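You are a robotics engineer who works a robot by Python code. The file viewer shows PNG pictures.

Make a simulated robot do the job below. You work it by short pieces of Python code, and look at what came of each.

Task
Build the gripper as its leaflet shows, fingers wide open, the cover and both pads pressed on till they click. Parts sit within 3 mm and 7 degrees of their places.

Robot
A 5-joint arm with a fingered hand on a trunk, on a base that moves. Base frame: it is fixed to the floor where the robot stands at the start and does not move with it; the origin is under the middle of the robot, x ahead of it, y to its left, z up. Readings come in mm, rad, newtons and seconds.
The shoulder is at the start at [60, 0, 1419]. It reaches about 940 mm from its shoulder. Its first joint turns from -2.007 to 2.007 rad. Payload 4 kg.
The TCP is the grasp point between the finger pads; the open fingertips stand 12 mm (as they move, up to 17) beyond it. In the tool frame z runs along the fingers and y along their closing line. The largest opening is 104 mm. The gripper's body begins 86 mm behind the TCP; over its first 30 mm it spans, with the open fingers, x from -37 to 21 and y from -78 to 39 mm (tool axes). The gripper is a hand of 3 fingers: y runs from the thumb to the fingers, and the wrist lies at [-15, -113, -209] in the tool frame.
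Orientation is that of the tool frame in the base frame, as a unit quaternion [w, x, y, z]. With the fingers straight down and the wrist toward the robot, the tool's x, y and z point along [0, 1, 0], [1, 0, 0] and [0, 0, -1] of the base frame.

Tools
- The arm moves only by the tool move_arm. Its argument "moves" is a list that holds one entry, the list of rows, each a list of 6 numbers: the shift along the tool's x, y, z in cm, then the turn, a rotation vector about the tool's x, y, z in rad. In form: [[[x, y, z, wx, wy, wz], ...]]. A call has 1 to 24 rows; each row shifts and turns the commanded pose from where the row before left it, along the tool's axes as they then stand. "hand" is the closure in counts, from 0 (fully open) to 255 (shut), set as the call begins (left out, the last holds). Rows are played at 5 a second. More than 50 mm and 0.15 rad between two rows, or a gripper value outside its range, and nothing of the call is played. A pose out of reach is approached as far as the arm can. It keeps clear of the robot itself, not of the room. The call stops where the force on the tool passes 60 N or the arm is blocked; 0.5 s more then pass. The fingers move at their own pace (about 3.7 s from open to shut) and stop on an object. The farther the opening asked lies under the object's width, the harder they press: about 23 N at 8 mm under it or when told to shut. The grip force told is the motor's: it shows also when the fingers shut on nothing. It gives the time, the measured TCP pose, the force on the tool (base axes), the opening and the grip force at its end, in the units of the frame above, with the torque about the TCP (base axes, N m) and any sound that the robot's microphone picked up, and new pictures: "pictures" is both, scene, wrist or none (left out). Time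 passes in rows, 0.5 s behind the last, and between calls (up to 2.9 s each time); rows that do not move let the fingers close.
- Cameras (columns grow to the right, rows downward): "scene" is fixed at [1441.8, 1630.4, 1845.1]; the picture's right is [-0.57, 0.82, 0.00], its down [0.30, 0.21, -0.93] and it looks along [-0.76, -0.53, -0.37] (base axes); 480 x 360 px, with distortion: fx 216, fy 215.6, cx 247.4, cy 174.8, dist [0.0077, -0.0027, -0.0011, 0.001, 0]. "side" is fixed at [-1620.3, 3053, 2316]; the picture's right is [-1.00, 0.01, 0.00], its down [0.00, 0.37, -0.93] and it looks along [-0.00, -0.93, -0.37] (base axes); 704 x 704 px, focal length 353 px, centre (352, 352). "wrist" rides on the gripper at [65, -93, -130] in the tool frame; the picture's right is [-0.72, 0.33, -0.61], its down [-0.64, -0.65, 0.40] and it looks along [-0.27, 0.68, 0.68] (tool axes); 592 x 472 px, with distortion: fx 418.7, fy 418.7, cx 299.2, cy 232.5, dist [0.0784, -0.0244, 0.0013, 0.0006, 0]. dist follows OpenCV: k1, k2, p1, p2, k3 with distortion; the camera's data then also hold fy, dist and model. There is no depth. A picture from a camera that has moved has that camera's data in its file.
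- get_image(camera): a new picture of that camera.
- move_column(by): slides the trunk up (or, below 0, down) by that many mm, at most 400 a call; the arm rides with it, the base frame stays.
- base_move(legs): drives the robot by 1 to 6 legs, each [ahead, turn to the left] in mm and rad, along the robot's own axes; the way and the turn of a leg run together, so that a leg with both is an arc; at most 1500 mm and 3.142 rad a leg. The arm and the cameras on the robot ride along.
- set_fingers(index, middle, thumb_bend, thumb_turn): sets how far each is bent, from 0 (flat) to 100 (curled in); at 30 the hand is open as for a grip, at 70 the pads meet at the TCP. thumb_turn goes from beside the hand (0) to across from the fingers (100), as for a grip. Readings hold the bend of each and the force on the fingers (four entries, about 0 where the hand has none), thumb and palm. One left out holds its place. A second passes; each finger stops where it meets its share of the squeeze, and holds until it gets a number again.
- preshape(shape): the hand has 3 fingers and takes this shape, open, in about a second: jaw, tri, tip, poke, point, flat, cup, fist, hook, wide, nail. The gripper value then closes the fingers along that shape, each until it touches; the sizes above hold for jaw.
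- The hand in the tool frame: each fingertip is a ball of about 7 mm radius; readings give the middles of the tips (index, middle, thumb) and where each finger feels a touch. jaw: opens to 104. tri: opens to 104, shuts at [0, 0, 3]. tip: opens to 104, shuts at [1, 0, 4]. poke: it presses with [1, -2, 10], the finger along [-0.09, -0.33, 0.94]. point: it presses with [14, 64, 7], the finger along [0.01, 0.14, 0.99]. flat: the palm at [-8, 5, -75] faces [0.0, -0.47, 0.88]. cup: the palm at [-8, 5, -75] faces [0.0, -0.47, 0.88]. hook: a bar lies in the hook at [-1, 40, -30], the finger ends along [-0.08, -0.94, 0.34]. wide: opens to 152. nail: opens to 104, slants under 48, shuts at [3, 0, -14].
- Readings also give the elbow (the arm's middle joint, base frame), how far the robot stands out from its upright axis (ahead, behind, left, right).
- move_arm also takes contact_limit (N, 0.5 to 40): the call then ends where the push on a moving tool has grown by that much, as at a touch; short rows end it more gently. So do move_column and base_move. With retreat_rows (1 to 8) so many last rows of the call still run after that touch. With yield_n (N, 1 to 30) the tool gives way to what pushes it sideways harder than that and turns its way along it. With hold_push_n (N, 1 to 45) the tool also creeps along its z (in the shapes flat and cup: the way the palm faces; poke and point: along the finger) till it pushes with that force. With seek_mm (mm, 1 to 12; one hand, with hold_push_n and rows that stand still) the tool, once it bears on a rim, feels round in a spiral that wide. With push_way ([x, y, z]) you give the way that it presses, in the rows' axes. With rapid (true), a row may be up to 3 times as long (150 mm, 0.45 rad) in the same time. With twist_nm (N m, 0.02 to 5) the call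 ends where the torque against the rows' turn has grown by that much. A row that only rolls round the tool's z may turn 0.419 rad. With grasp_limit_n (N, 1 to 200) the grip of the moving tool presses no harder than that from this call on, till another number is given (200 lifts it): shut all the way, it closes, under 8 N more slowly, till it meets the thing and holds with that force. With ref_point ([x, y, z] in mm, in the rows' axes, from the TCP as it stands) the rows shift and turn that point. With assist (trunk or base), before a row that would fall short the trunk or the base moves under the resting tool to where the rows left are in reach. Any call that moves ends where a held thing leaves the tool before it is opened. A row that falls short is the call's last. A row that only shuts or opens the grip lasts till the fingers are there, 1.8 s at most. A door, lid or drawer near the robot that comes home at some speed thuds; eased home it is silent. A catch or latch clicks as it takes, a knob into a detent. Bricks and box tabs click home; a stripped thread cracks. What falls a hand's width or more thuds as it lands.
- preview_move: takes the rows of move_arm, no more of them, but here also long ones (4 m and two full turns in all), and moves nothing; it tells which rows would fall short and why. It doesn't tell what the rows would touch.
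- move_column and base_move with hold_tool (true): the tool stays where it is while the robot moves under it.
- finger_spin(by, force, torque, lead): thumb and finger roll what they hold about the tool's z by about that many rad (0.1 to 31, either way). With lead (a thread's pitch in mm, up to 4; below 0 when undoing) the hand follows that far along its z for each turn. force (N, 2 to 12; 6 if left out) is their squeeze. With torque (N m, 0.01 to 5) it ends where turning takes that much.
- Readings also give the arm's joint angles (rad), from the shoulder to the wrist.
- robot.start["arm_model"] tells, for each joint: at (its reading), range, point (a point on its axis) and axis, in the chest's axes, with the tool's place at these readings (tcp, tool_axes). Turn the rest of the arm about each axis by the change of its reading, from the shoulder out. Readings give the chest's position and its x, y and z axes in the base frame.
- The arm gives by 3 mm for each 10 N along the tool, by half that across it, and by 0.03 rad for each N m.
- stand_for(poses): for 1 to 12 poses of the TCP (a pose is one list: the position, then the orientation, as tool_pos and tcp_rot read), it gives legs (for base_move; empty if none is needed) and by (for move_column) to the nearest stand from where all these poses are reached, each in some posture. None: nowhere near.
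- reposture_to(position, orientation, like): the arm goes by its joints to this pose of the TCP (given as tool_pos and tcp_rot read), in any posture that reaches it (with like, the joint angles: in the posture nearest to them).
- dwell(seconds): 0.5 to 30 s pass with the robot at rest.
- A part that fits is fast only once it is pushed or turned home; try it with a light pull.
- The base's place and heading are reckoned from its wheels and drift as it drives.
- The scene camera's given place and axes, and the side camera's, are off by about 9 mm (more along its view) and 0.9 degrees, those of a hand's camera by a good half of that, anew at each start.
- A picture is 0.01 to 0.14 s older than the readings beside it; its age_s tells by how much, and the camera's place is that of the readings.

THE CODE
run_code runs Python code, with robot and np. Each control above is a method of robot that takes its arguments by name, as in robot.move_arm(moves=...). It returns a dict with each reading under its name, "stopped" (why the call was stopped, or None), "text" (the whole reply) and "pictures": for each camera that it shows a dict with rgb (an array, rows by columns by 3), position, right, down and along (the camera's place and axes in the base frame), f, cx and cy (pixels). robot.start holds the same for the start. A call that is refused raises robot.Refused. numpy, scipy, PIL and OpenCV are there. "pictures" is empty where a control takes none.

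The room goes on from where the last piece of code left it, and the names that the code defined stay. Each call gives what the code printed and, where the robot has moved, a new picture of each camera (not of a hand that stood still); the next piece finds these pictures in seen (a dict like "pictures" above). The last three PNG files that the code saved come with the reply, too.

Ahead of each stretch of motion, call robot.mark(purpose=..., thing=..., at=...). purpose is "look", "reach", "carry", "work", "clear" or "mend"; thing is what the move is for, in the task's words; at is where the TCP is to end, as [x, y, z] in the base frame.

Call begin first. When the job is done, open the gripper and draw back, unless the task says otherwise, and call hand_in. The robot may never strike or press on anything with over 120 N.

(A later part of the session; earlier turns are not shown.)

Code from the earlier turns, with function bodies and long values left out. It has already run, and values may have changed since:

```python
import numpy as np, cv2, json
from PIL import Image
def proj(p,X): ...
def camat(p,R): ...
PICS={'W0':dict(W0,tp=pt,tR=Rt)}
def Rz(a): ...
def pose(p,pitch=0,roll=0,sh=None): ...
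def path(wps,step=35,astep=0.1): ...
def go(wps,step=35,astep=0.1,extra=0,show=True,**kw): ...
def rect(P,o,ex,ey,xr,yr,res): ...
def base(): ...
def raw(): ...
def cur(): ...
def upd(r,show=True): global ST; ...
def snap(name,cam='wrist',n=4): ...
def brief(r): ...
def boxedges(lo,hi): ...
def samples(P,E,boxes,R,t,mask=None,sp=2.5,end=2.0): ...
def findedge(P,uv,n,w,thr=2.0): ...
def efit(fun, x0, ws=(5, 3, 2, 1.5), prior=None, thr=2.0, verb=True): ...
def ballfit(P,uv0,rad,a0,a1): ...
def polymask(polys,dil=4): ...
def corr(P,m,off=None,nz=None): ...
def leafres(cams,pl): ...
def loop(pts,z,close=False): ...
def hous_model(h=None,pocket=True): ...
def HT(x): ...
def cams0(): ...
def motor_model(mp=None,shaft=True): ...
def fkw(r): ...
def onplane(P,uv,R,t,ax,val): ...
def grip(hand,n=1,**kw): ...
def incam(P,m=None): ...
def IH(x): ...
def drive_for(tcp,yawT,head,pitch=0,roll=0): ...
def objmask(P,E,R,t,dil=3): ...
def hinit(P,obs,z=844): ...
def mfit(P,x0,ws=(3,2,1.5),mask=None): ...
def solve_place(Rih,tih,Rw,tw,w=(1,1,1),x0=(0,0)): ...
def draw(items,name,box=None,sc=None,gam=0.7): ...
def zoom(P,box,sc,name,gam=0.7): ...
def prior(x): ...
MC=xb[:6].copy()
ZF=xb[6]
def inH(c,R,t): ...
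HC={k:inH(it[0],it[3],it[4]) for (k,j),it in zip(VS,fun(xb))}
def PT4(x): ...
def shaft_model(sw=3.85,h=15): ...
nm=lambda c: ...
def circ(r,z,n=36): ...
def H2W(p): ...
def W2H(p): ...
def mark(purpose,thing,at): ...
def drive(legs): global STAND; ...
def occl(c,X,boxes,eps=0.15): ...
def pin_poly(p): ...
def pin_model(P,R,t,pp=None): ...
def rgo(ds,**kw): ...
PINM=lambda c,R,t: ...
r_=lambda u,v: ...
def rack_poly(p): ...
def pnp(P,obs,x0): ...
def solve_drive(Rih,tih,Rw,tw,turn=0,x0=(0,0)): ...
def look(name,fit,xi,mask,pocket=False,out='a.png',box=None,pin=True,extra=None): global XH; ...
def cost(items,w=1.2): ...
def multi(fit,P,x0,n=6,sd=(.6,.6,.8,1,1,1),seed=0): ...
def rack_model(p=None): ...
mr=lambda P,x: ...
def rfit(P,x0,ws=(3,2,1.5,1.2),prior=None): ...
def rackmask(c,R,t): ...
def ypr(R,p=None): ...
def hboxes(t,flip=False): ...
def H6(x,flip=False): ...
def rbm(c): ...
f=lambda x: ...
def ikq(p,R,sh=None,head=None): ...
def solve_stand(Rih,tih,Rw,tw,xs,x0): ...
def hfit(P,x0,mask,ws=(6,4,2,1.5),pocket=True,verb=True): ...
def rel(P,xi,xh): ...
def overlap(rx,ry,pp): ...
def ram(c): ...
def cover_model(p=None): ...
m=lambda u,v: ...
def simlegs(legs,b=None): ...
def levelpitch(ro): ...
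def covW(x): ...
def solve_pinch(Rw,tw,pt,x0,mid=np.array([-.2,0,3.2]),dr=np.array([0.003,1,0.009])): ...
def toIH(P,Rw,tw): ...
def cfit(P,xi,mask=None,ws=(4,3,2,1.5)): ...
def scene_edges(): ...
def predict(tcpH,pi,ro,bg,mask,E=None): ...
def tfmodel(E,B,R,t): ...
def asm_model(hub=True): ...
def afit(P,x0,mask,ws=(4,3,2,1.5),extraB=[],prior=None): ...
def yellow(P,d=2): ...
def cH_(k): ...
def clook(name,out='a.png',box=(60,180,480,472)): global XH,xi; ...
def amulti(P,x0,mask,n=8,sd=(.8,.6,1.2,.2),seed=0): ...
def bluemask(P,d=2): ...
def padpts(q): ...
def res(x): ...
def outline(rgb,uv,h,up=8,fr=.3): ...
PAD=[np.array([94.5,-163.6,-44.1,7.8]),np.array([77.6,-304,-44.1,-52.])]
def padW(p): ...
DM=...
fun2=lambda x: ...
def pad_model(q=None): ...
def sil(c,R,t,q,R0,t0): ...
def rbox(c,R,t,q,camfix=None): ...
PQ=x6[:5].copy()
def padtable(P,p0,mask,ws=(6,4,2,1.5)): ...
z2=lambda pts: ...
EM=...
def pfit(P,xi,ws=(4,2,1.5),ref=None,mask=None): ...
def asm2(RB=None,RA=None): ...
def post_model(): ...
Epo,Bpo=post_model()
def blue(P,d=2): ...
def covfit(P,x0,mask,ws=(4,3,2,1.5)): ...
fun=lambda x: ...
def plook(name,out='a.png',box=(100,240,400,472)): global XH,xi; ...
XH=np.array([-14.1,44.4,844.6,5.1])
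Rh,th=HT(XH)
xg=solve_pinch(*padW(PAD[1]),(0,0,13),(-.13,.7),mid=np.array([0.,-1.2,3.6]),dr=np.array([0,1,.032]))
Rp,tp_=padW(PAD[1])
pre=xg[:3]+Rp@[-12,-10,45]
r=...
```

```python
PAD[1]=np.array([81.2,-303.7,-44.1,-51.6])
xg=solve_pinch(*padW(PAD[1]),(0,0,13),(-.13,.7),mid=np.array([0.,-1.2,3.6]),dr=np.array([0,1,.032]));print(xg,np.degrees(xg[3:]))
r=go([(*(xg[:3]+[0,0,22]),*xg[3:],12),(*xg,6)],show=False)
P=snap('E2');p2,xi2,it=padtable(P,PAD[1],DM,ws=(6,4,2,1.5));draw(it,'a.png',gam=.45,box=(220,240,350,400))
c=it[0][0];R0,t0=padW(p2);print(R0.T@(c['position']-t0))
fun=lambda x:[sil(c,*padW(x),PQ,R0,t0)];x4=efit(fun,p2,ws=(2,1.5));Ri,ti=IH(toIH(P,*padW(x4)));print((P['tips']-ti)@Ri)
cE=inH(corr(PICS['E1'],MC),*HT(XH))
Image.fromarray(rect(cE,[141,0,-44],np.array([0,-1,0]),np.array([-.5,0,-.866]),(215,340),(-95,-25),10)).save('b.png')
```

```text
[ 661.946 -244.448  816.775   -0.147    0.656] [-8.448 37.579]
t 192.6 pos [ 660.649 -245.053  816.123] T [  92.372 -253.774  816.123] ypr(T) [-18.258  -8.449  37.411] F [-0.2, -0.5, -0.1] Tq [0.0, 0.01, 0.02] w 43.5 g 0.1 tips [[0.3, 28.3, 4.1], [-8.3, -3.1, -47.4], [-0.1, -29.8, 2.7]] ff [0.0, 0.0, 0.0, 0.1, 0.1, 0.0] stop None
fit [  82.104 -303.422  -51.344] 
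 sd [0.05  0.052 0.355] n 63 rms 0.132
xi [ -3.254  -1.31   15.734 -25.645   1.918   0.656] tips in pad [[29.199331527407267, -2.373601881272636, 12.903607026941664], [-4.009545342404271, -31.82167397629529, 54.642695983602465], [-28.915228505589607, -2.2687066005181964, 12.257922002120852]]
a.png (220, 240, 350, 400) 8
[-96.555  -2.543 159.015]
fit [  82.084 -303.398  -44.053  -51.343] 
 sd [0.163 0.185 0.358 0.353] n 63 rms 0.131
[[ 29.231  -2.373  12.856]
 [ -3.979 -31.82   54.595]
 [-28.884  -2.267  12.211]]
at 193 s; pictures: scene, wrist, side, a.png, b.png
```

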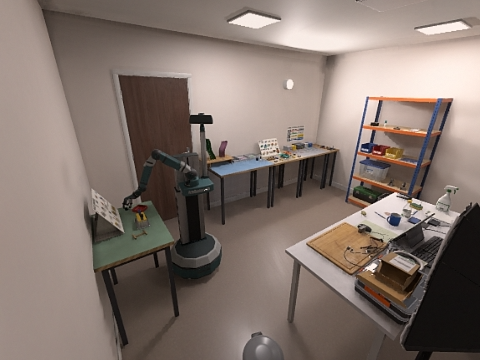

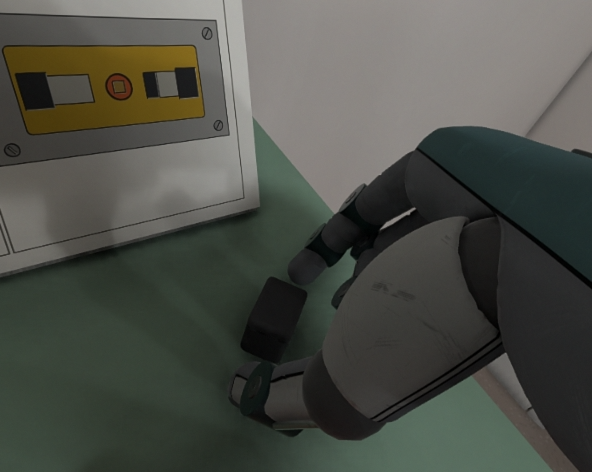

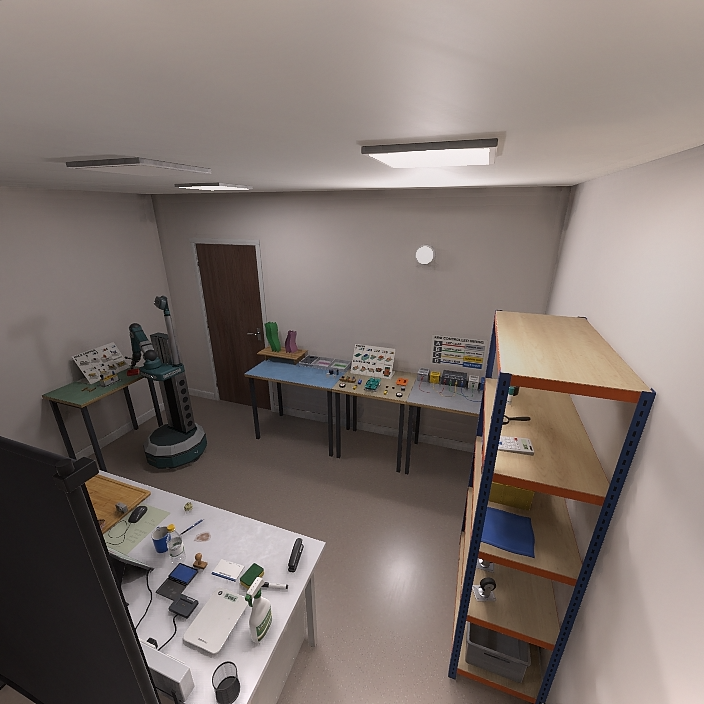

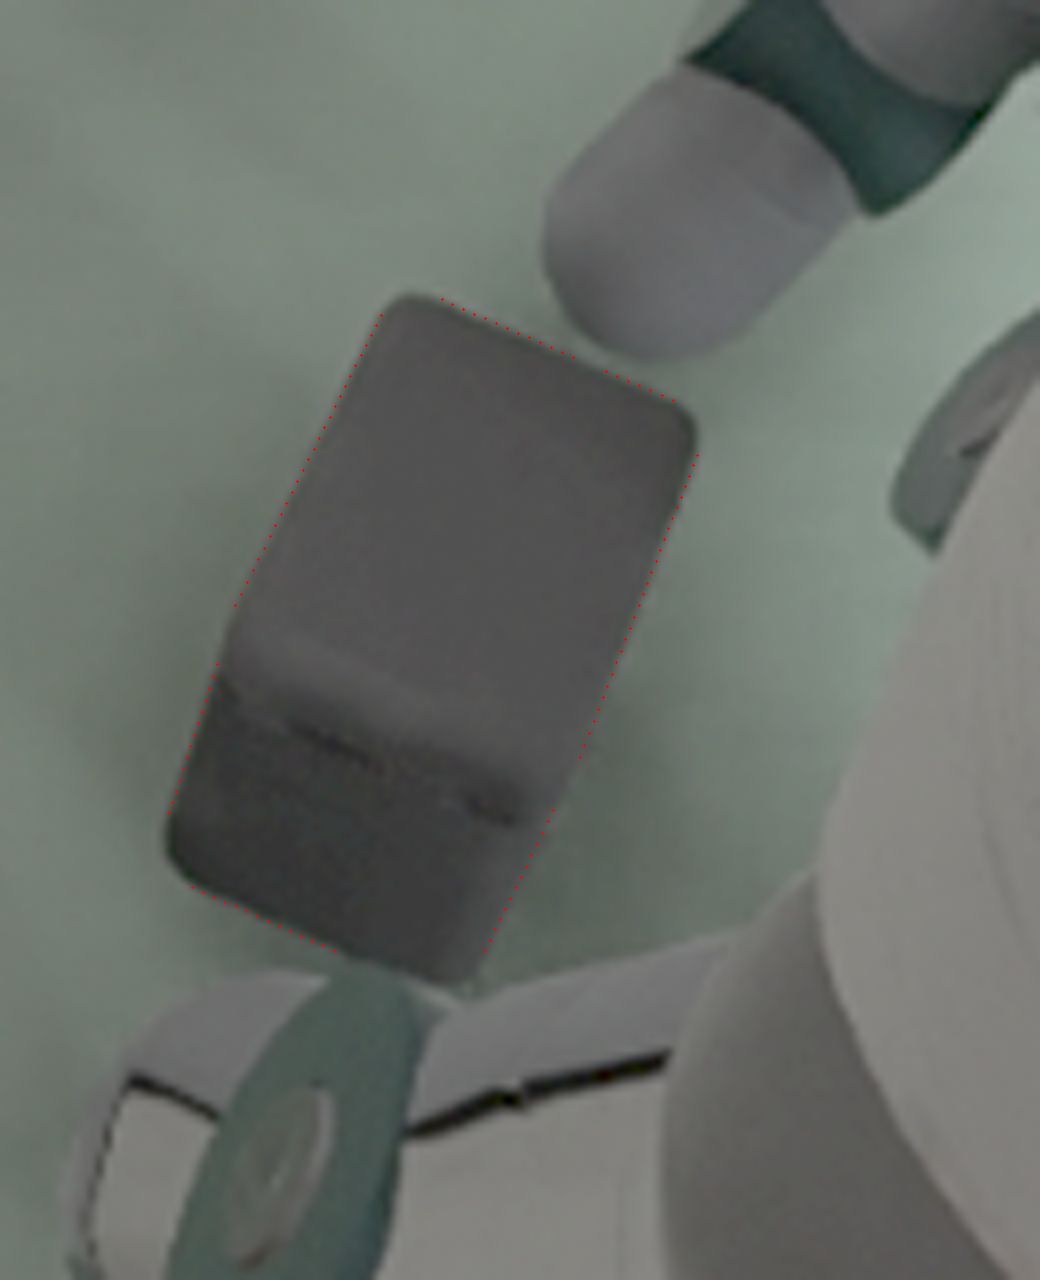

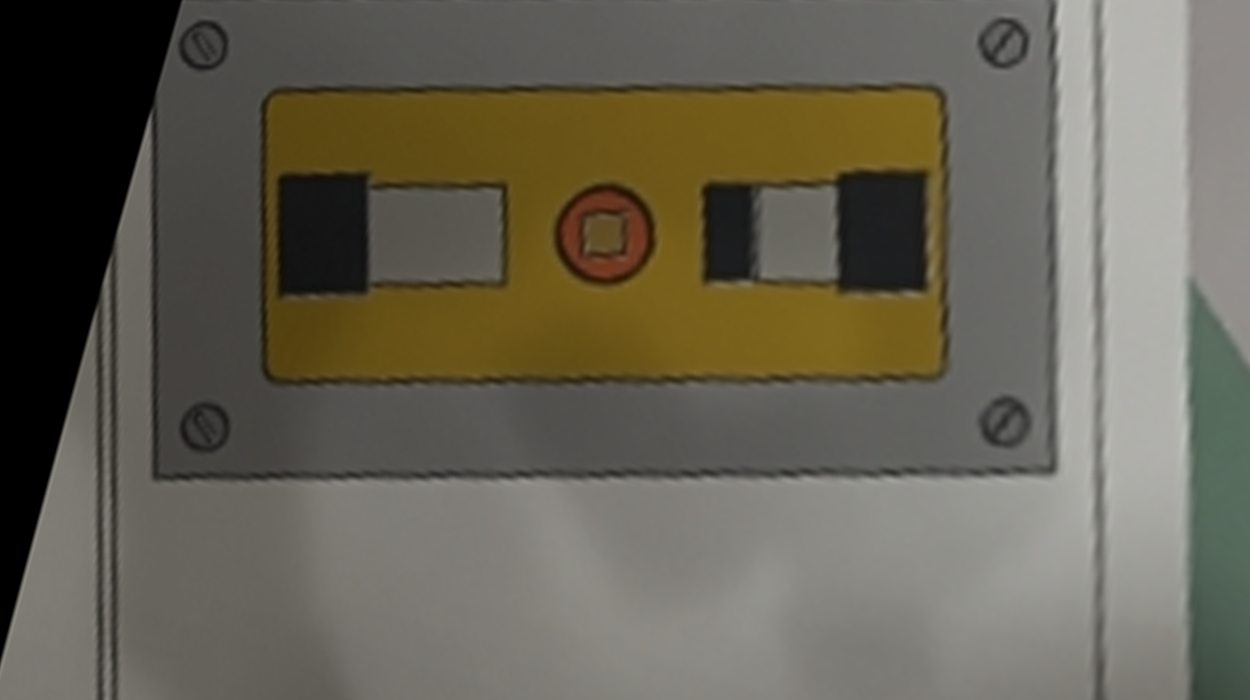

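```python
XE2=xi2.copy()
d=Rz(np.radians(-51.5))@np.array([0.5,2.3,-0.1])
r=rgo([(*d,0.1,0)],extra=5,hand=222,grasp_limit_n=7)
P=snap('E3');p2,xi,it=padtable(P,p2,EM,ws=(5,3,2,1.5));XE3=xi.copy();XREF=xi.copy();xi,it,mk=pfit(P,xi);draw(it,'a.png',gam=.45,box=(220,240,350,400))
```

```text
mean force: [0.11, 0.18, -0.06]
   touch: [[0.1, 12.7, 3.8], -, [0.0, -12.6, 3.0]]
t 194.1 pos [ 661.774 -244.496  815.141] T [  93.231 -252.859  815.141] ypr(T) [-18.202  -8.365  37.506] F [-0.4, 0.0, 0.8] Tq [-0.02, 0.0, 0.0] w 21.3 g 6.8 tips [[-0.4, 15.8, 4.0], [-8.0, -4.1, -54.7], [0.0, -17.8, 2.2]] ff [5.8, 0.1, 0.0, 0.1, 5.7, 0.0] stop None
fit [  81.155 -302.869  -51.548] 
 sd [0.058 0.067 0.321] n 50 rms 0.09
xi [ -4.326  -2.181  14.104 -25.667   1.77    0.489] tips in pad [[17.656744302574857, -1.1065359821666323, 11.306768562837057], [-4.107738770440033, -33.0704531625884, 60.33813887866228], [-15.982848587623558, -1.0193667108130058, 12.161281113853128]]
fit [ -4.437  -2.114  14.187 -25.863   1.828   0.394] 
 sd [0.191 0.438 0.337 0.496 1.587 0.524] n 55 rms 0.076
a.png (220, 240, 350, 400) 8
at 194 s; pictures: scene, wrist, side, a.png
```

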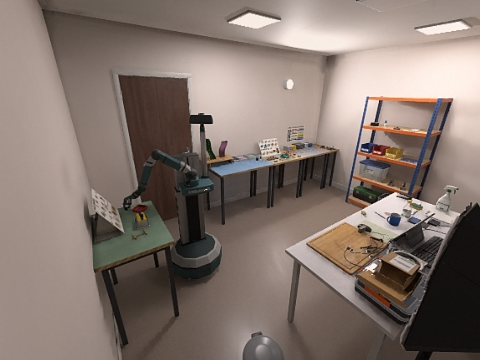

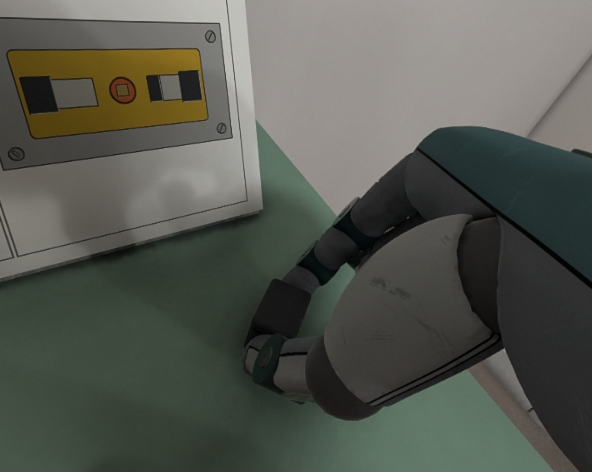

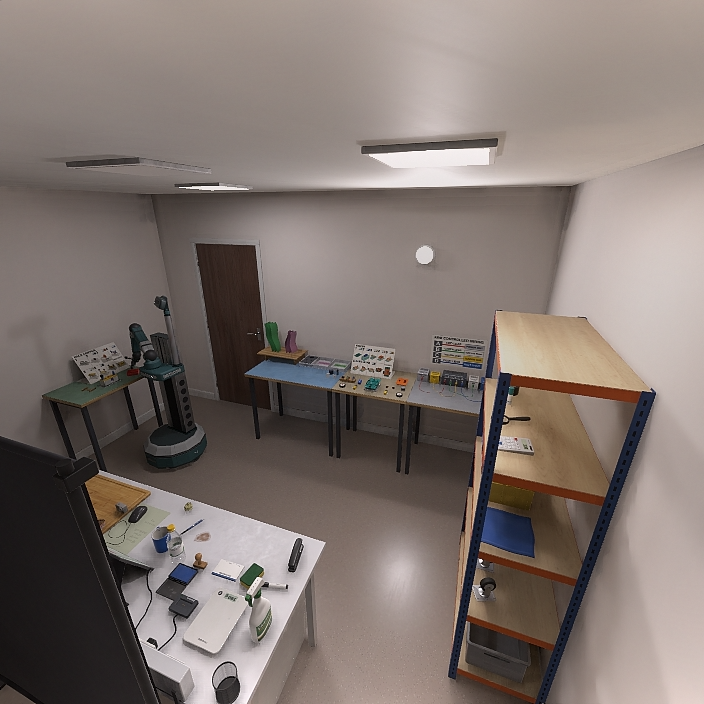

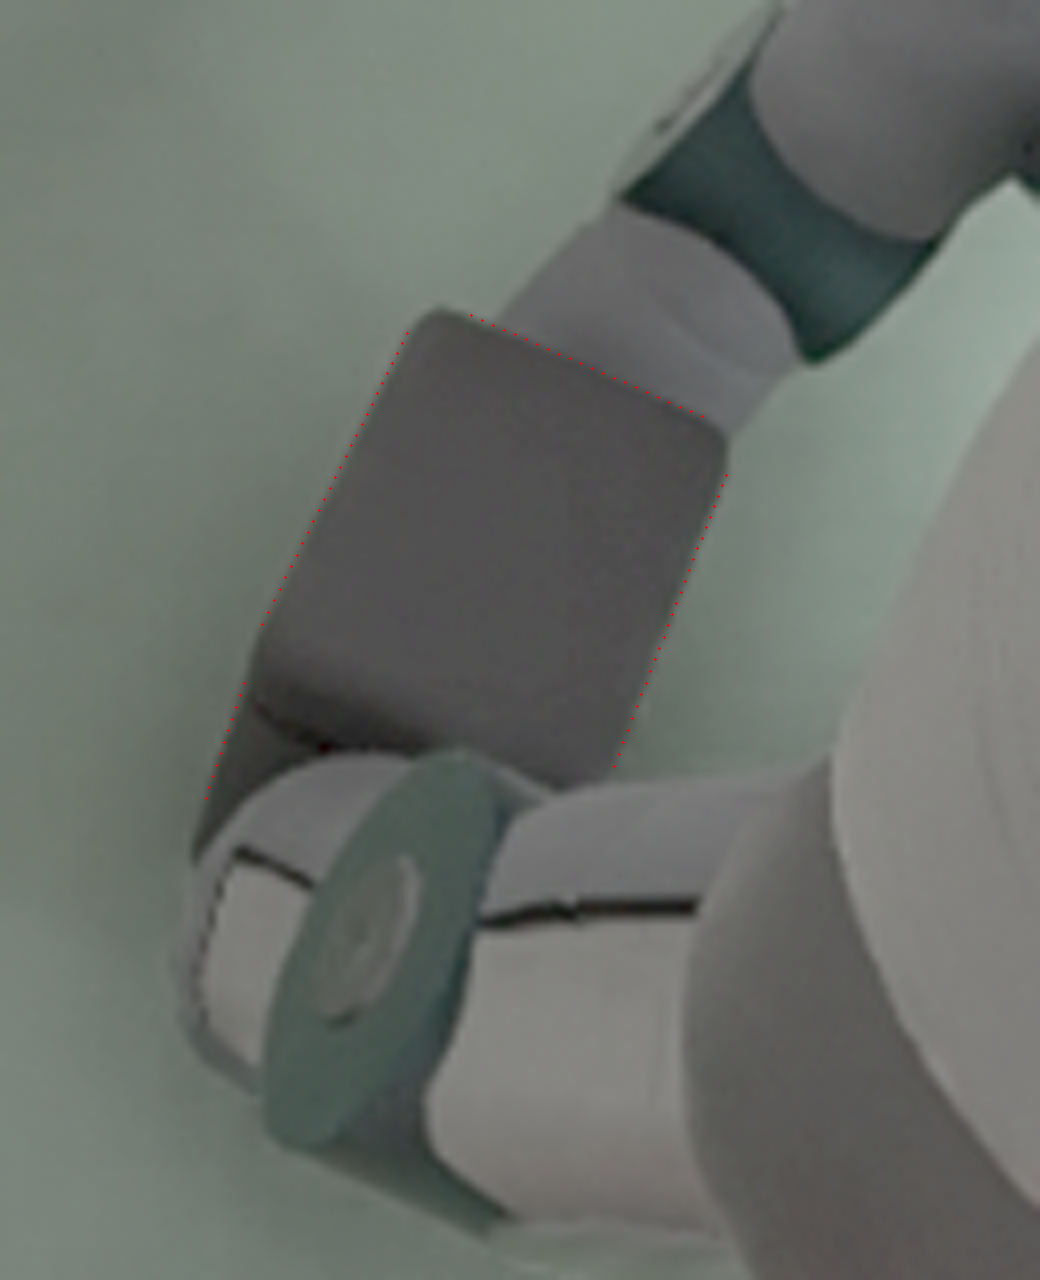

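```python
p2,xi,it=padtable(P,np.r_[p2[:2],-44.75,p2[3]],EM,ws=(3,2,1.5));XREF=xi.copy()
Rh,th=HT(XH);turn=0.0
xs=solve_drive(*IH(xi),Rh,H2W([0,-55.8,44]),turn=turn,x0=(-.14,.65));print(xs,np.degrees(xs[3:5]))
b=base();u=np.array([np.cos(b[2]),np.sin(b[2]),0]);tl=H2W([8,-85,105])-u*xs[5];print(W2H(tl),simlegs([[xs[5],0]])[-1])
mark('carry','pad',xs[:3])
p=cur()[0];a=xs[3:5]
wps=[(*(p+[0,0,6]),*a,3),(*(p+[0,0,32]),*a,13),(*H2W([70,-260,65]),*a,33),(*H2W([58,-170,105]),*a,45),(*(tl-Rh@[0,25,0]),*a,46),(*tl,*a,25)]
print(len(path(wps)))
r=go(wps,show=False)
if not r['stopped']:
    P=snap('E4');xi,it,mk=pfit(P,xi)
    xs=solve_drive(*IH((xi+XREF)/2),Rh,H2W([0,-55.8,44]),turn=turn,x0=(-.14,.65));print(xs)
    drive([[xs[5]+3,0]])
    P=snap('E5');xi,it,mk=pfit(P,xi);Image.fromarray(P['rgb']).resize((1184,944),Image.BICUBIC).save('a.png')
```

```text
fit [  81.482 -303.258  -51.63 ] 
 sd [0.059 0.068 0.332] n 49 rms 0.085
xi [ -4.594  -1.692  14.712 -25.669   1.752   0.409] tips in pad [[17.150405184544077, -1.0964650475843993, 11.956768562837034], [-4.568300955106313, -33.091504171985015, 60.988138878662255], [-16.48927801936216, -1.0574491407712063, 12.811281113853106]]
[ 651.115   15.23   903.891   -0.146    0.655 -275.306] [-8.365 37.504]
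[ 36.311 188.847 105.   ] [-521.303 -434.457    1.468]
20
   touch: [[1.1, 12.2, 3.3], -, [-0.2, -11.6, 2.9]]
t 198.6 pos [750.088 245.253 948.733] T [  4.438 236.803 948.733] ypr(T) [30.906 -7.957 37.209] F [-0.1, 0.2, -0.2] Tq [-0.01, 0.01, -0.01] w 22.9 g 6.9 tips [[1.8, 16.3, 2.9], [-8.3, -1.4, -59.2], [-1.5, -17.9, 1.9]] ff [6.6, 0.0, 0.1, 0.0, 6.5, 0.1] stop None
fit [ -4.449  -1.816  14.442 -25.596   1.761   2.302] 
 sd [0.213 0.44  0.338 0.568 1.592 0.542] n 55 rms 0.1
[ 651.19    15.186  903.736   -0.143    0.656 -264.842]
   touch: [[0.8, 12.0, 3.6], -, [-0.1, -12.3, 2.5]]
t 200.7 pos [653.884   1.54  947.062] T [ -0.323 -25.167 947.062] ypr(T) [31.305 -8.105 37.349] F [-0.3, -0.3, -0.1] Tq [-0.02, -0.01, 0.0] w 22.3 g 6.9 tips [[1.2, 16.0, 4.0], [-8.3, -1.4, -59.2], [-0.1, -17.7, 3.3]] ff [6.1, 0.1, 0.0, 0.0, 6.2, 0.1] stop None
base H [-517.683 -416.66 ] 83.98304807715955 shoulder H [-512.794 -361.526  265.83 ]
fit [ -3.873  -1.751  14.373 -25.351   1.657   0.587] 
 sd [0.179 0.438 0.334 0.443 1.59  0.539] n 56 rms 0.097
at 201 s; pictures: scene, wrist, side, a.png
```

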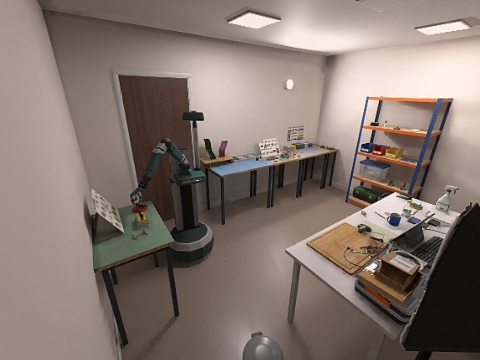

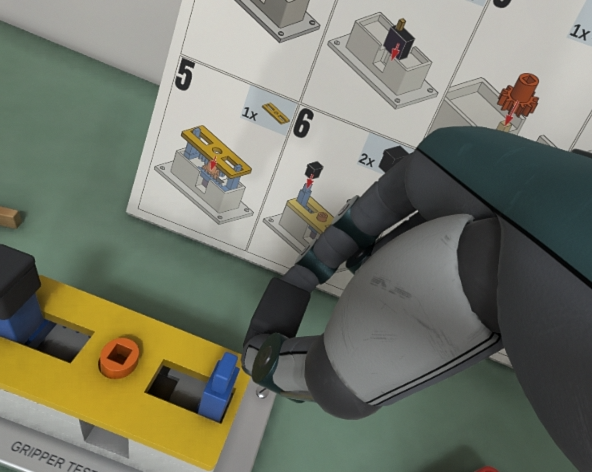

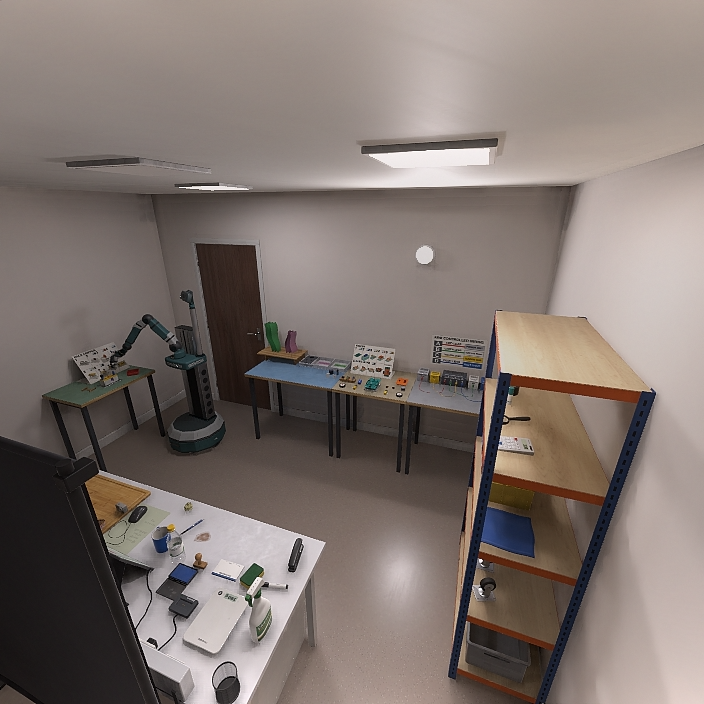

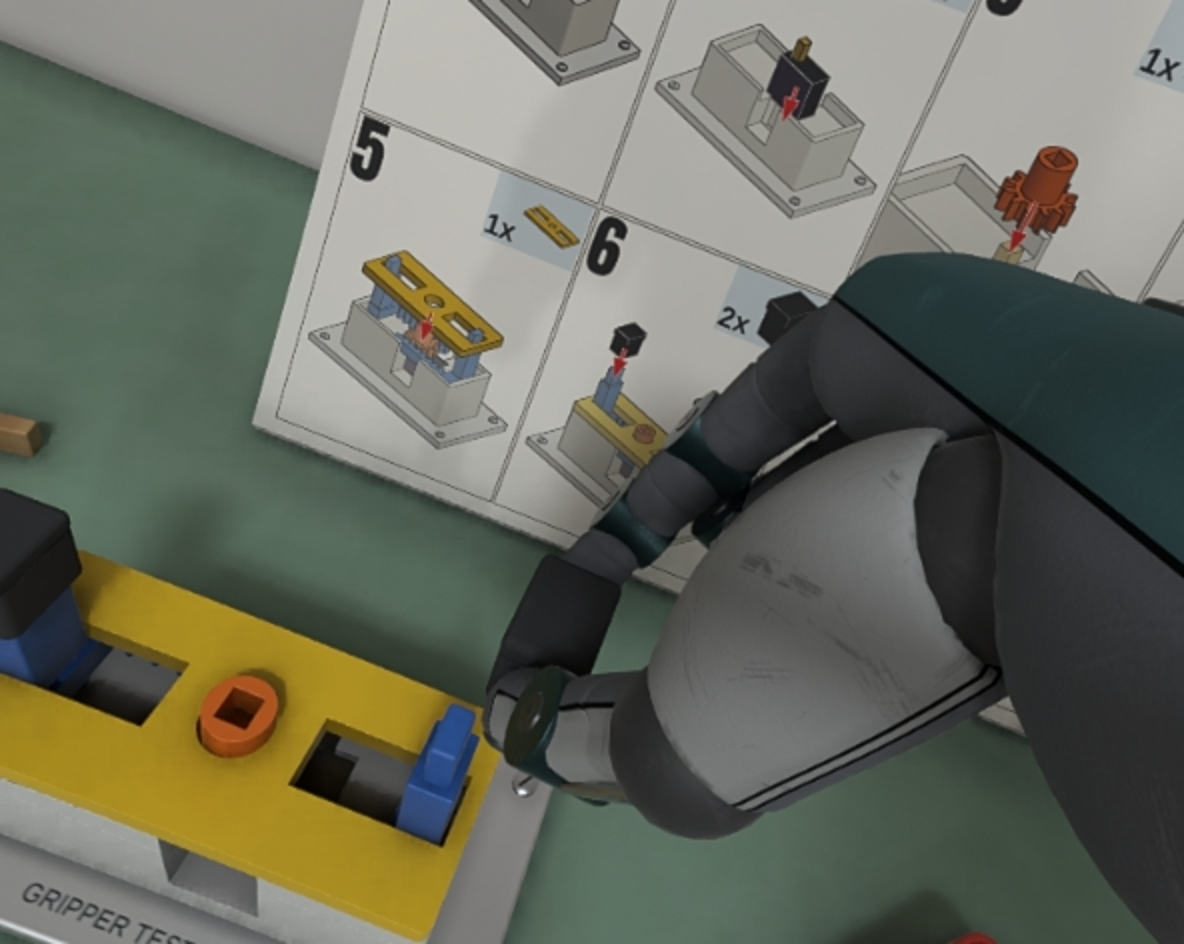

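```python
obs=[(X,np.array(uv)/2) for X,uv in[((9.7,20,18.2),(188,663)),((-9.7,20,18.2),(141,725)),((9.7,-20,18.2),(329,718)),((-9.7,-20,18.2),(289,784)),((-9.7,-62.8,18.2),(443,846))]]
x0=hinit(P,obs,z=ZF);print(x0)
def lpm(P,x): 
    Rh,th=HT(x);return objmask(corr(P,MC),boxedges((-12,46.5,43),(12,64.5,66)),Rh,th)
x1,it2=covfit(P,x0,EM|mk|lpm(P,x0));XH=x1;c5=inH(corr(dict(P,mask=EM|mk),MC),*HT(XH));HC['E5']=c5
for cs in([c5],[HC['D8']],[HC['D10']]):
    fun=lambda x:[(cc,Epo,Bpo,Rz(np.radians(x[2])),np.r_[x[:2],-.8]) for cc in cs];xa=efit(fun,[0,-55.7,0],ws=(3,2,1.5),prior=lambda x:[x[2]*1.])
fun=lambda x:[(cc,Epo,Bpo,np.eye(3),x) for cc in [c5,HC['D10']]];xa=efit(fun,[0,-55.7,-.8],ws=(3,2,1.5))
draw([fun(xa)[0]]+it2+it,'a.png',box=(130,265,330,472),gam=.55)
print(rel(P,xi,XH));Rh,th=HT(XH)
for w in((1,1,1),(2,2,1)):
    xp,er=solve_place(*IH(xi),Rh,H2W([0,-55.7,62]),w=w,x0=(-.14,.65));print(xp,np.degrees(xp[3:]),er)
```

```text
[ 0.912 -0.124 -0.042  0.669 -0.798 -0.663 -0.441 -0.131  0.364  0.207]
[-14.289  44.85  844.868   5.42 ]
fit [-14.035  45.33  844.01    5.246] 
 sd [0.046 0.032 0.123 0.027] n 439 rms 0.198
fit [  0.281 -55.322  -0.034] 
 sd [0.064 0.044 0.323] n 88 rms 0.28
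fit [  0.25  -55.986   0.013] 
 sd [0.069 0.069 0.47 ] n 60 rms 0.232
fit [  0.295 -55.947  -0.158] 
 sd [0.067 0.064 0.467] n 62 rms 0.23
fit [ -0.072 -55.386  -0.202] 
 sd [0.053 0.04  0.072] n 149 rms 0.267
a.png (130, 265, 330, 472) 6
(array([  5.963, -68.706,  88.37 ]), array([ 0.094,  0.041, -2.002]))
[651.616  15.788 920.715  -0.141   0.64 ] [-8.097 36.695] [-0.318 -0.164 -0.336]
[651.616  15.733 920.704  -0.141   0.646] [-8.099 36.991] [-0.132 -0.069 -0.559]
at 201 s; pictures: a.png
```

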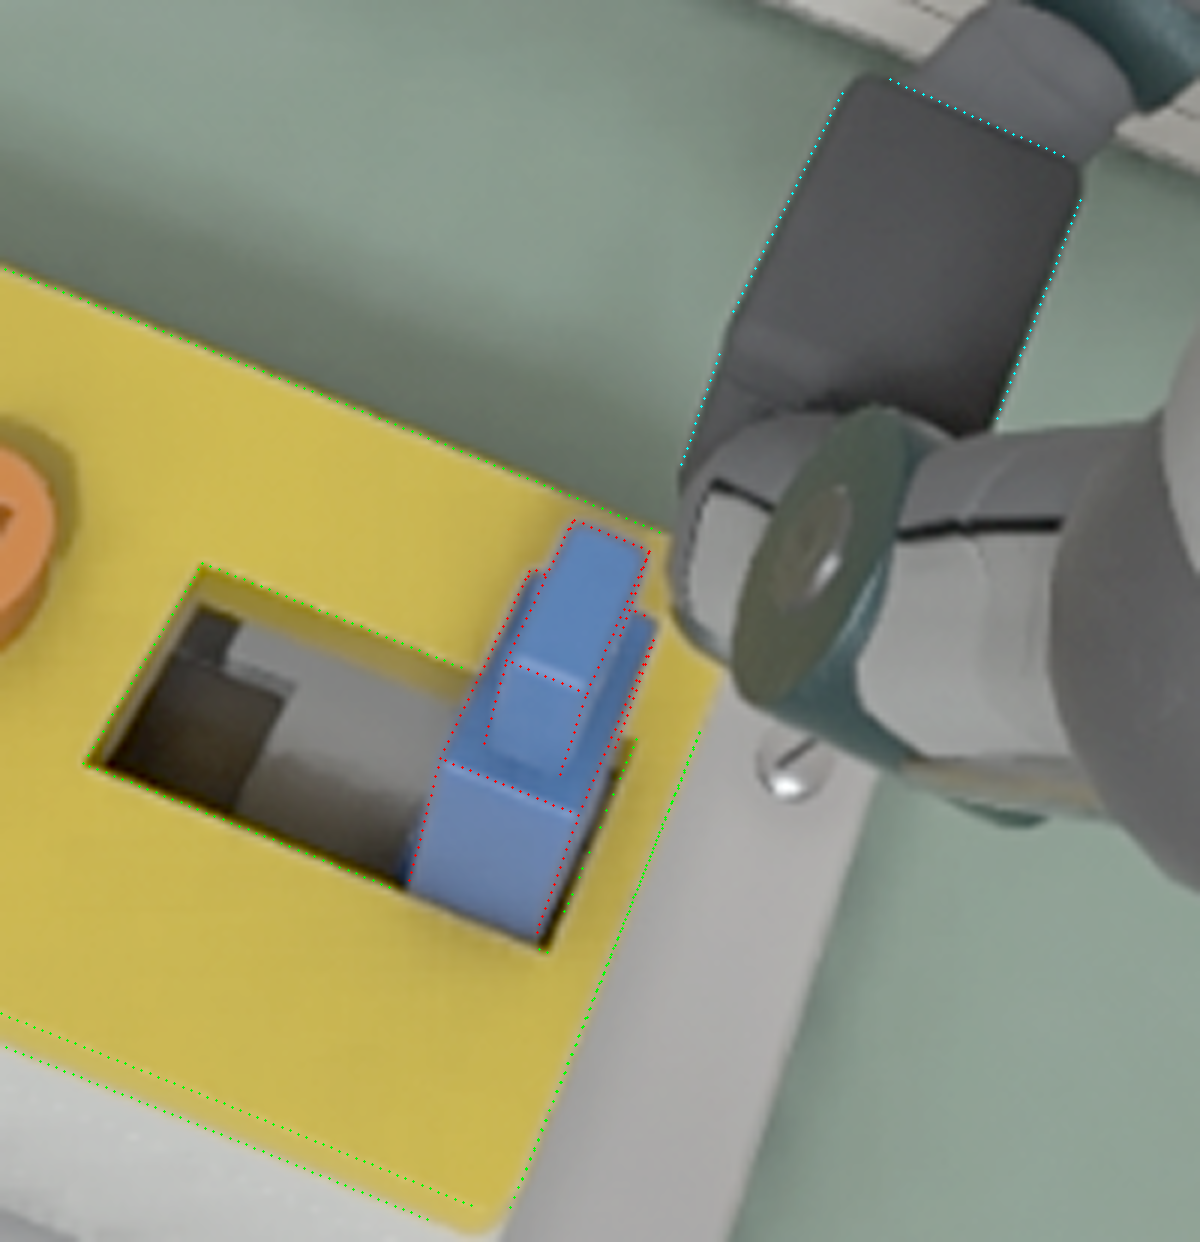

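```python
RAH=np.array([.1,-55.35,-.5,0,0,0]);EA,BA=asm2()
def plook(name,out='a.png',box=(60,220,360,472)):
    global XH,xi
    P=snap(name);xi,it,mk=pfit(P,xi);m=EM|mk|lpm(P,XH);xc,_=covfit(P,XH,m);print('REL cover',*rel(P,xi,xc));XH,it2=afit(P,xc,m,ws=(2,1.5));HC[name]=inH(it2[0][0],*HT(XH))
    print('REL',*rel(P,xi,XH));draw(it2+it,out,box=box,gam=.55);return P
q,_=rel(P,xi,XH);d=RAH[:3]+[.1,0,59.3+3]-q;print(d)
r=rgo([(d[0],d[1],d[2]+8,0,-.5,6),(*d,0,-.5,4)],contact_limit=3)
P=plook('E6')
```

```text
[ -5.763  13.356 -26.57 ]
   touch: [[0.7, 12.0, 3.9], -, [-0.5, -11.8, 3.0]]
t 202.4 pos [652.118  17.545 921.433] T [ -7.582 -10.793 921.433] ypr(T) [32.653 -7.966 37.069] F [-0.2, 0.5, -0.3] Tq [0.0, 0.02, 0.01] w 22.3 g 6.8 tips [[1.2, 16.0, 4.0], [-8.3, -1.4, -59.2], [-0.1, -17.7, 3.3]] ff [6.0, 0.0, 0.0, 0.0, 6.1, 0.0] stop None
fit [ -3.909  -1.762  14.357 -25.464   1.711   0.542] 
 sd [0.178 0.438 0.334 0.443 1.588 0.535] n 56 rms 0.095
fit [-15.027  46.611 844.845   5.357] 
 sd [0.044 0.042 0.104 0.027] n 423 rms 0.224
REL cover [  0.719 -55.232  61.895] [-0.258  0.137 -0.601]
fit [-15.081  46.607 844.935   5.371] 
 sd [0.042 0.038 0.099 0.024] n 481 rms 0.235
REL [  0.76  -55.234  61.805] [-0.258  0.137 -0.615]
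a.png (60, 220, 360, 472) 4
at 202 s; pictures: scene, wrist, side, a.png
```

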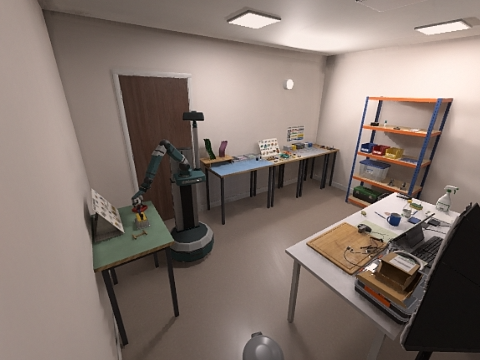

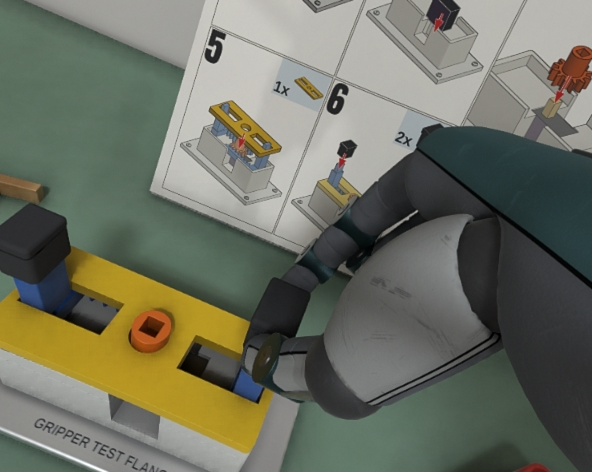

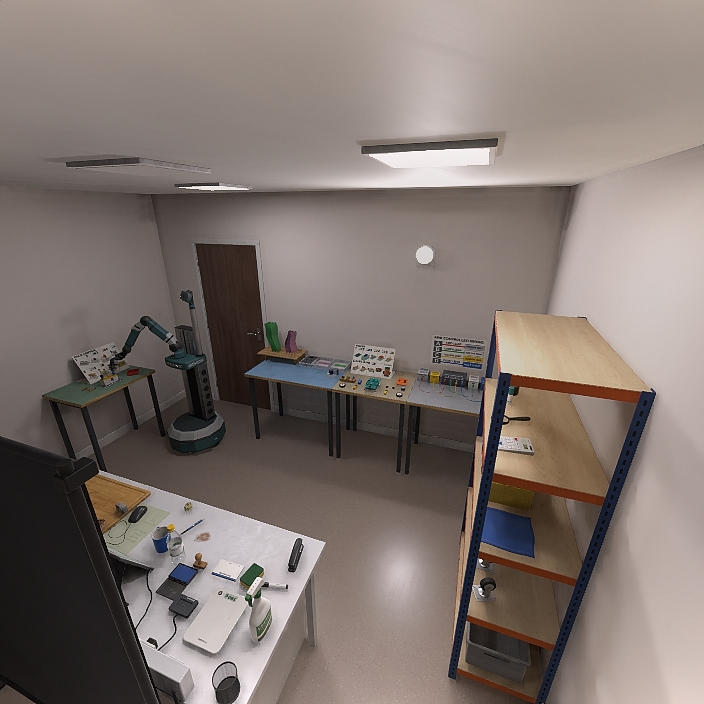

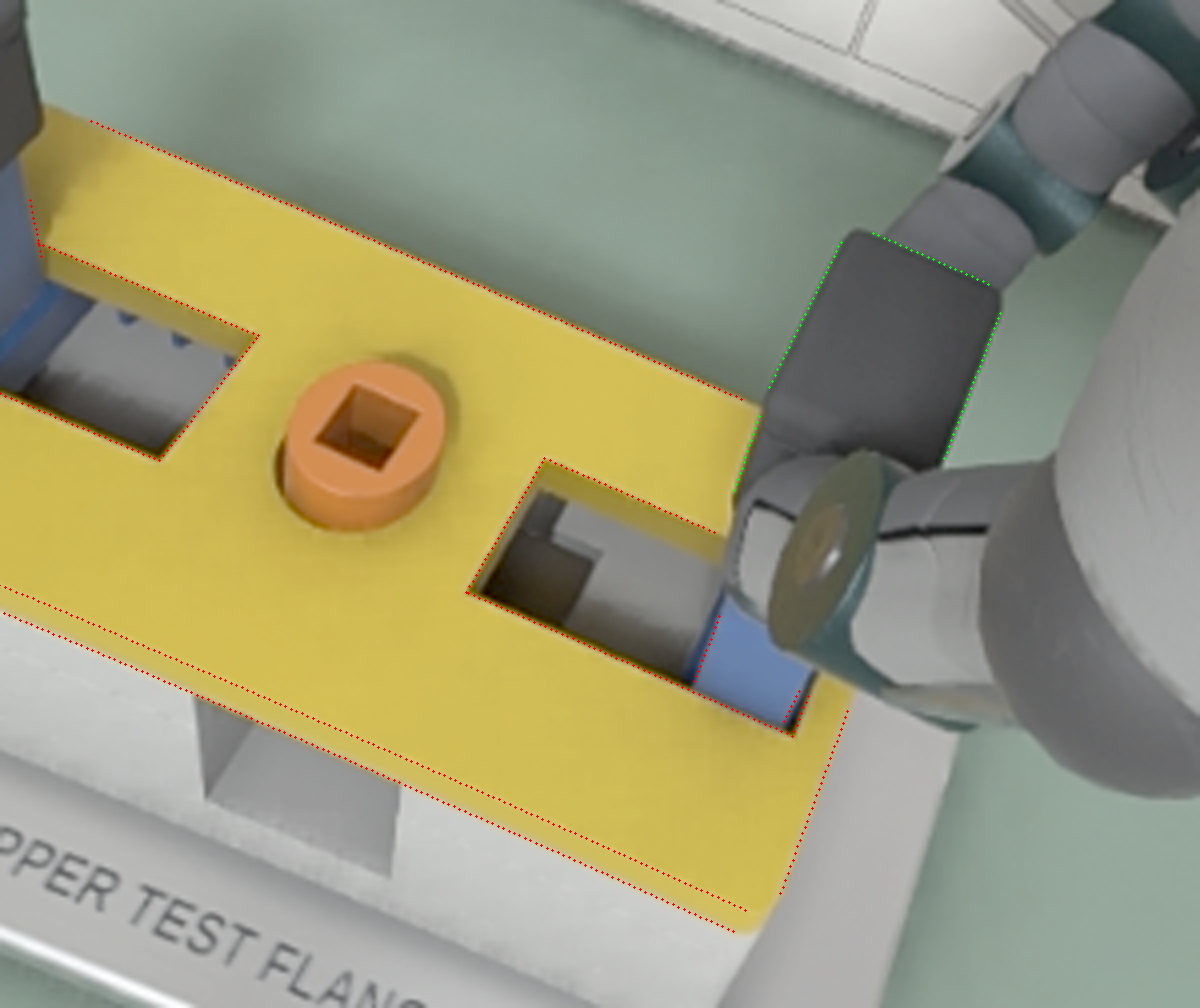

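```python
r=rgo([(-.5,-.15,-1.2,0,0,2),(-.4,-.15,-6,0,0,1.2),(-.2,-.2,-13.5,0,0,2.5)],contact_limit=3)
P=plook('E7')
```

```text
touch: [[0.9, 12.5, 3.6], -, [2.1, -11.7, 2.7]]
t 204.8 pos [651.28   16.506 907.767] T [ -8.003 -12.06  907.767] ypr(T) [32.506 -8.084 37.127] F [0.1, -0.3, -0.4] Tq [0.0, 0.02, 0.03] w 22.3 g 7.1 tips [[1.2, 16.0, 4.0], [-8.3, -1.4, -59.2], [-0.1, -17.7, 3.3]] ff [6.1, 0.0, 0.0, 0.1, 6.2, 0.0] stop None
fit [ -3.675  -1.778  14.421 -24.76    1.711   0.503] 
 sd [0.182 0.44  0.332 0.442 1.594 0.545] n 56 rms 0.105
fit [-14.92   46.235 845.282   5.152] 
 sd [0.047 0.044 0.102 0.026] n 427 rms 0.229
REL cover [  0.33  -55.803  47.836] [ 0.537  0.052 -0.613]
fit [-14.993  46.234 845.409   5.178] 
 sd [0.045 0.043 0.1   0.024] n 475 rms 0.248
REL [  0.377 -55.809  47.709] [ 0.537  0.051 -0.638]
a.png (60, 220, 360, 472) 4
at 205 s; pictures: scene, wrist, side, a.png
```

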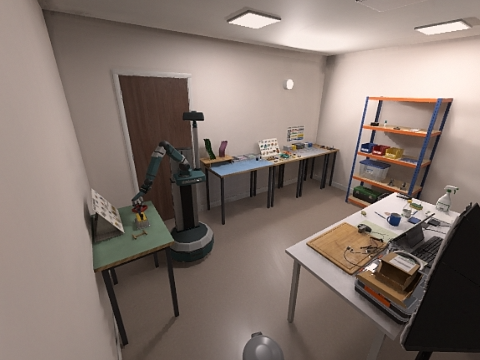

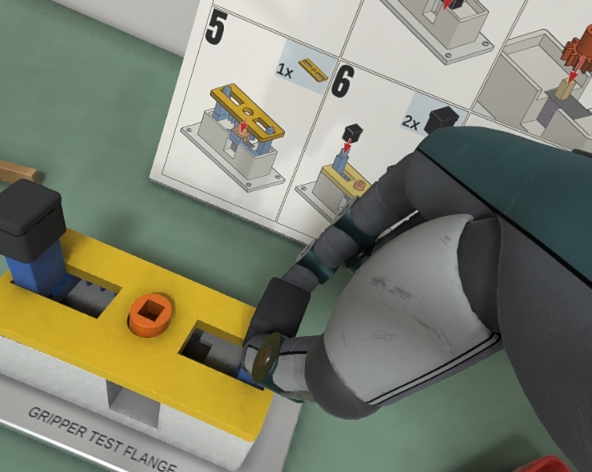

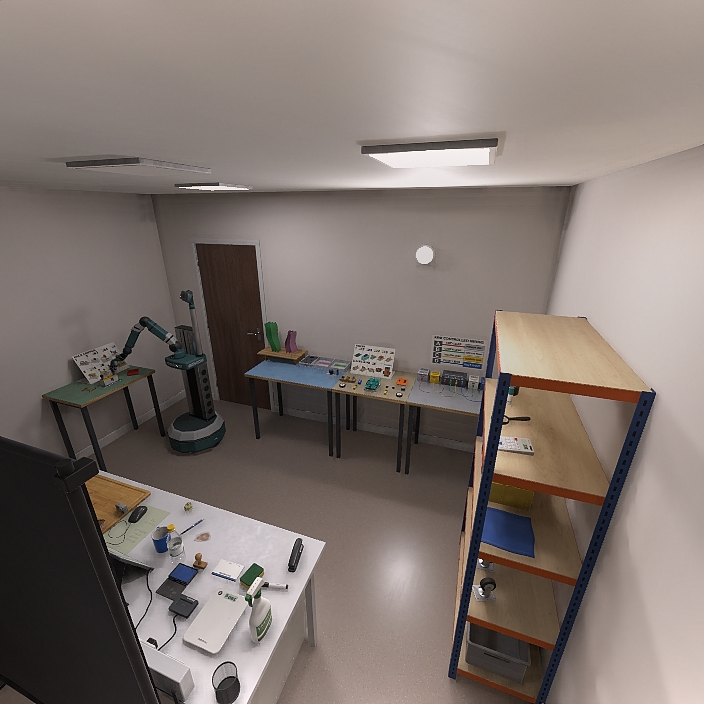

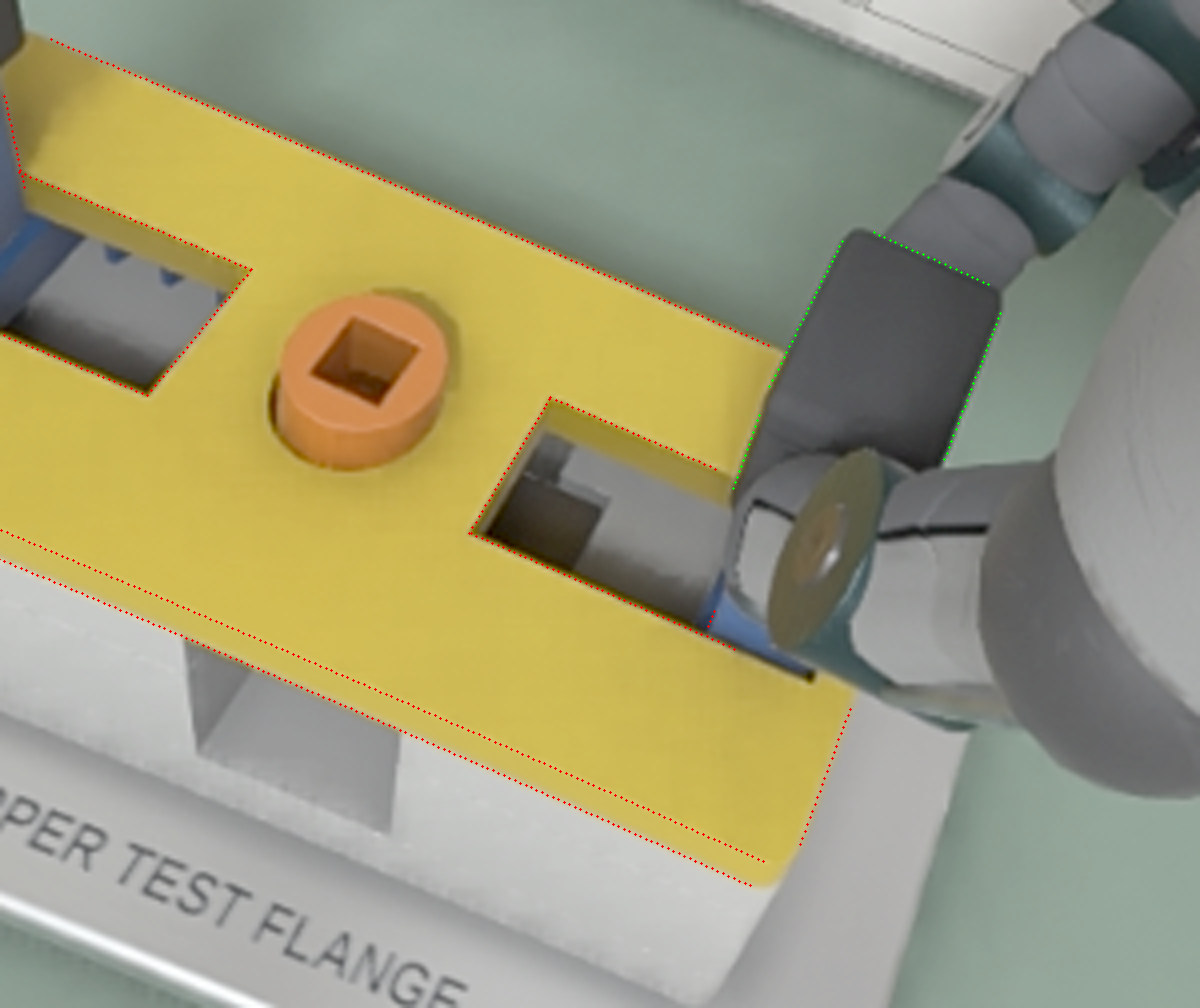

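```python
mark('work','pad',cur()[0]+[0,0,-5])
r=rgo([(0,0,-2.6,0,-.3,1.4),(0,0,-7.6,0,-.3,1)],contact_limit=6)
P=plook('E8')
```

```text
touch: [[1.0, 12.4, 2.9], -, [1.0, -11.6, 3.9]]
   heard: snap
   stopped in row 7: the force on the tool changed by as much as was asked; the commanded pose now lies on the row's line, as far along as the tool got
t 207.0 pos [651.573  17.336 903.632] T [ -8.019 -11.18  903.632] ypr(T) [32.675 -8.338 36.495] F [-0.3, -0.1, 3.1] Tq [0.01, 0.02, -0.02] w 22.1 g 7.3 tips [[1.3, 16.3, 4.4], [-8.3, -1.4, -59.2], [1.3, -17.6, 3.0]] ff [6.6, 0.1, 0.0, 0.1, 6.6, 0.1] stop stopped in row 7: the force on the tool changed by as much as was asked; the commanded pose now lies on the row's line, as far along as the tool got
fit [ -3.267  -1.654  14.055 -24.786   1.906   0.101] 
 sd [0.182 0.444 0.339 0.454 1.598 0.546] n 55 rms 0.152
fit [-14.707  46.691 845.271   5.278] 
 sd [0.047 0.044 0.099 0.026] n 430 rms 0.229
REL cover [  0.208 -55.233  44.195] [ 0.24  -0.104 -0.469]
fit [-14.778  46.697 845.391   5.309] 
 sd [0.046 0.044 0.098 0.024] n 473 rms 0.248
REL [  0.249 -55.245  44.076] [ 0.24  -0.104 -0.5  ]
a.png (60, 220, 360, 472) 4
at 207 s; pictures: scene, wrist, side, a.png
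```

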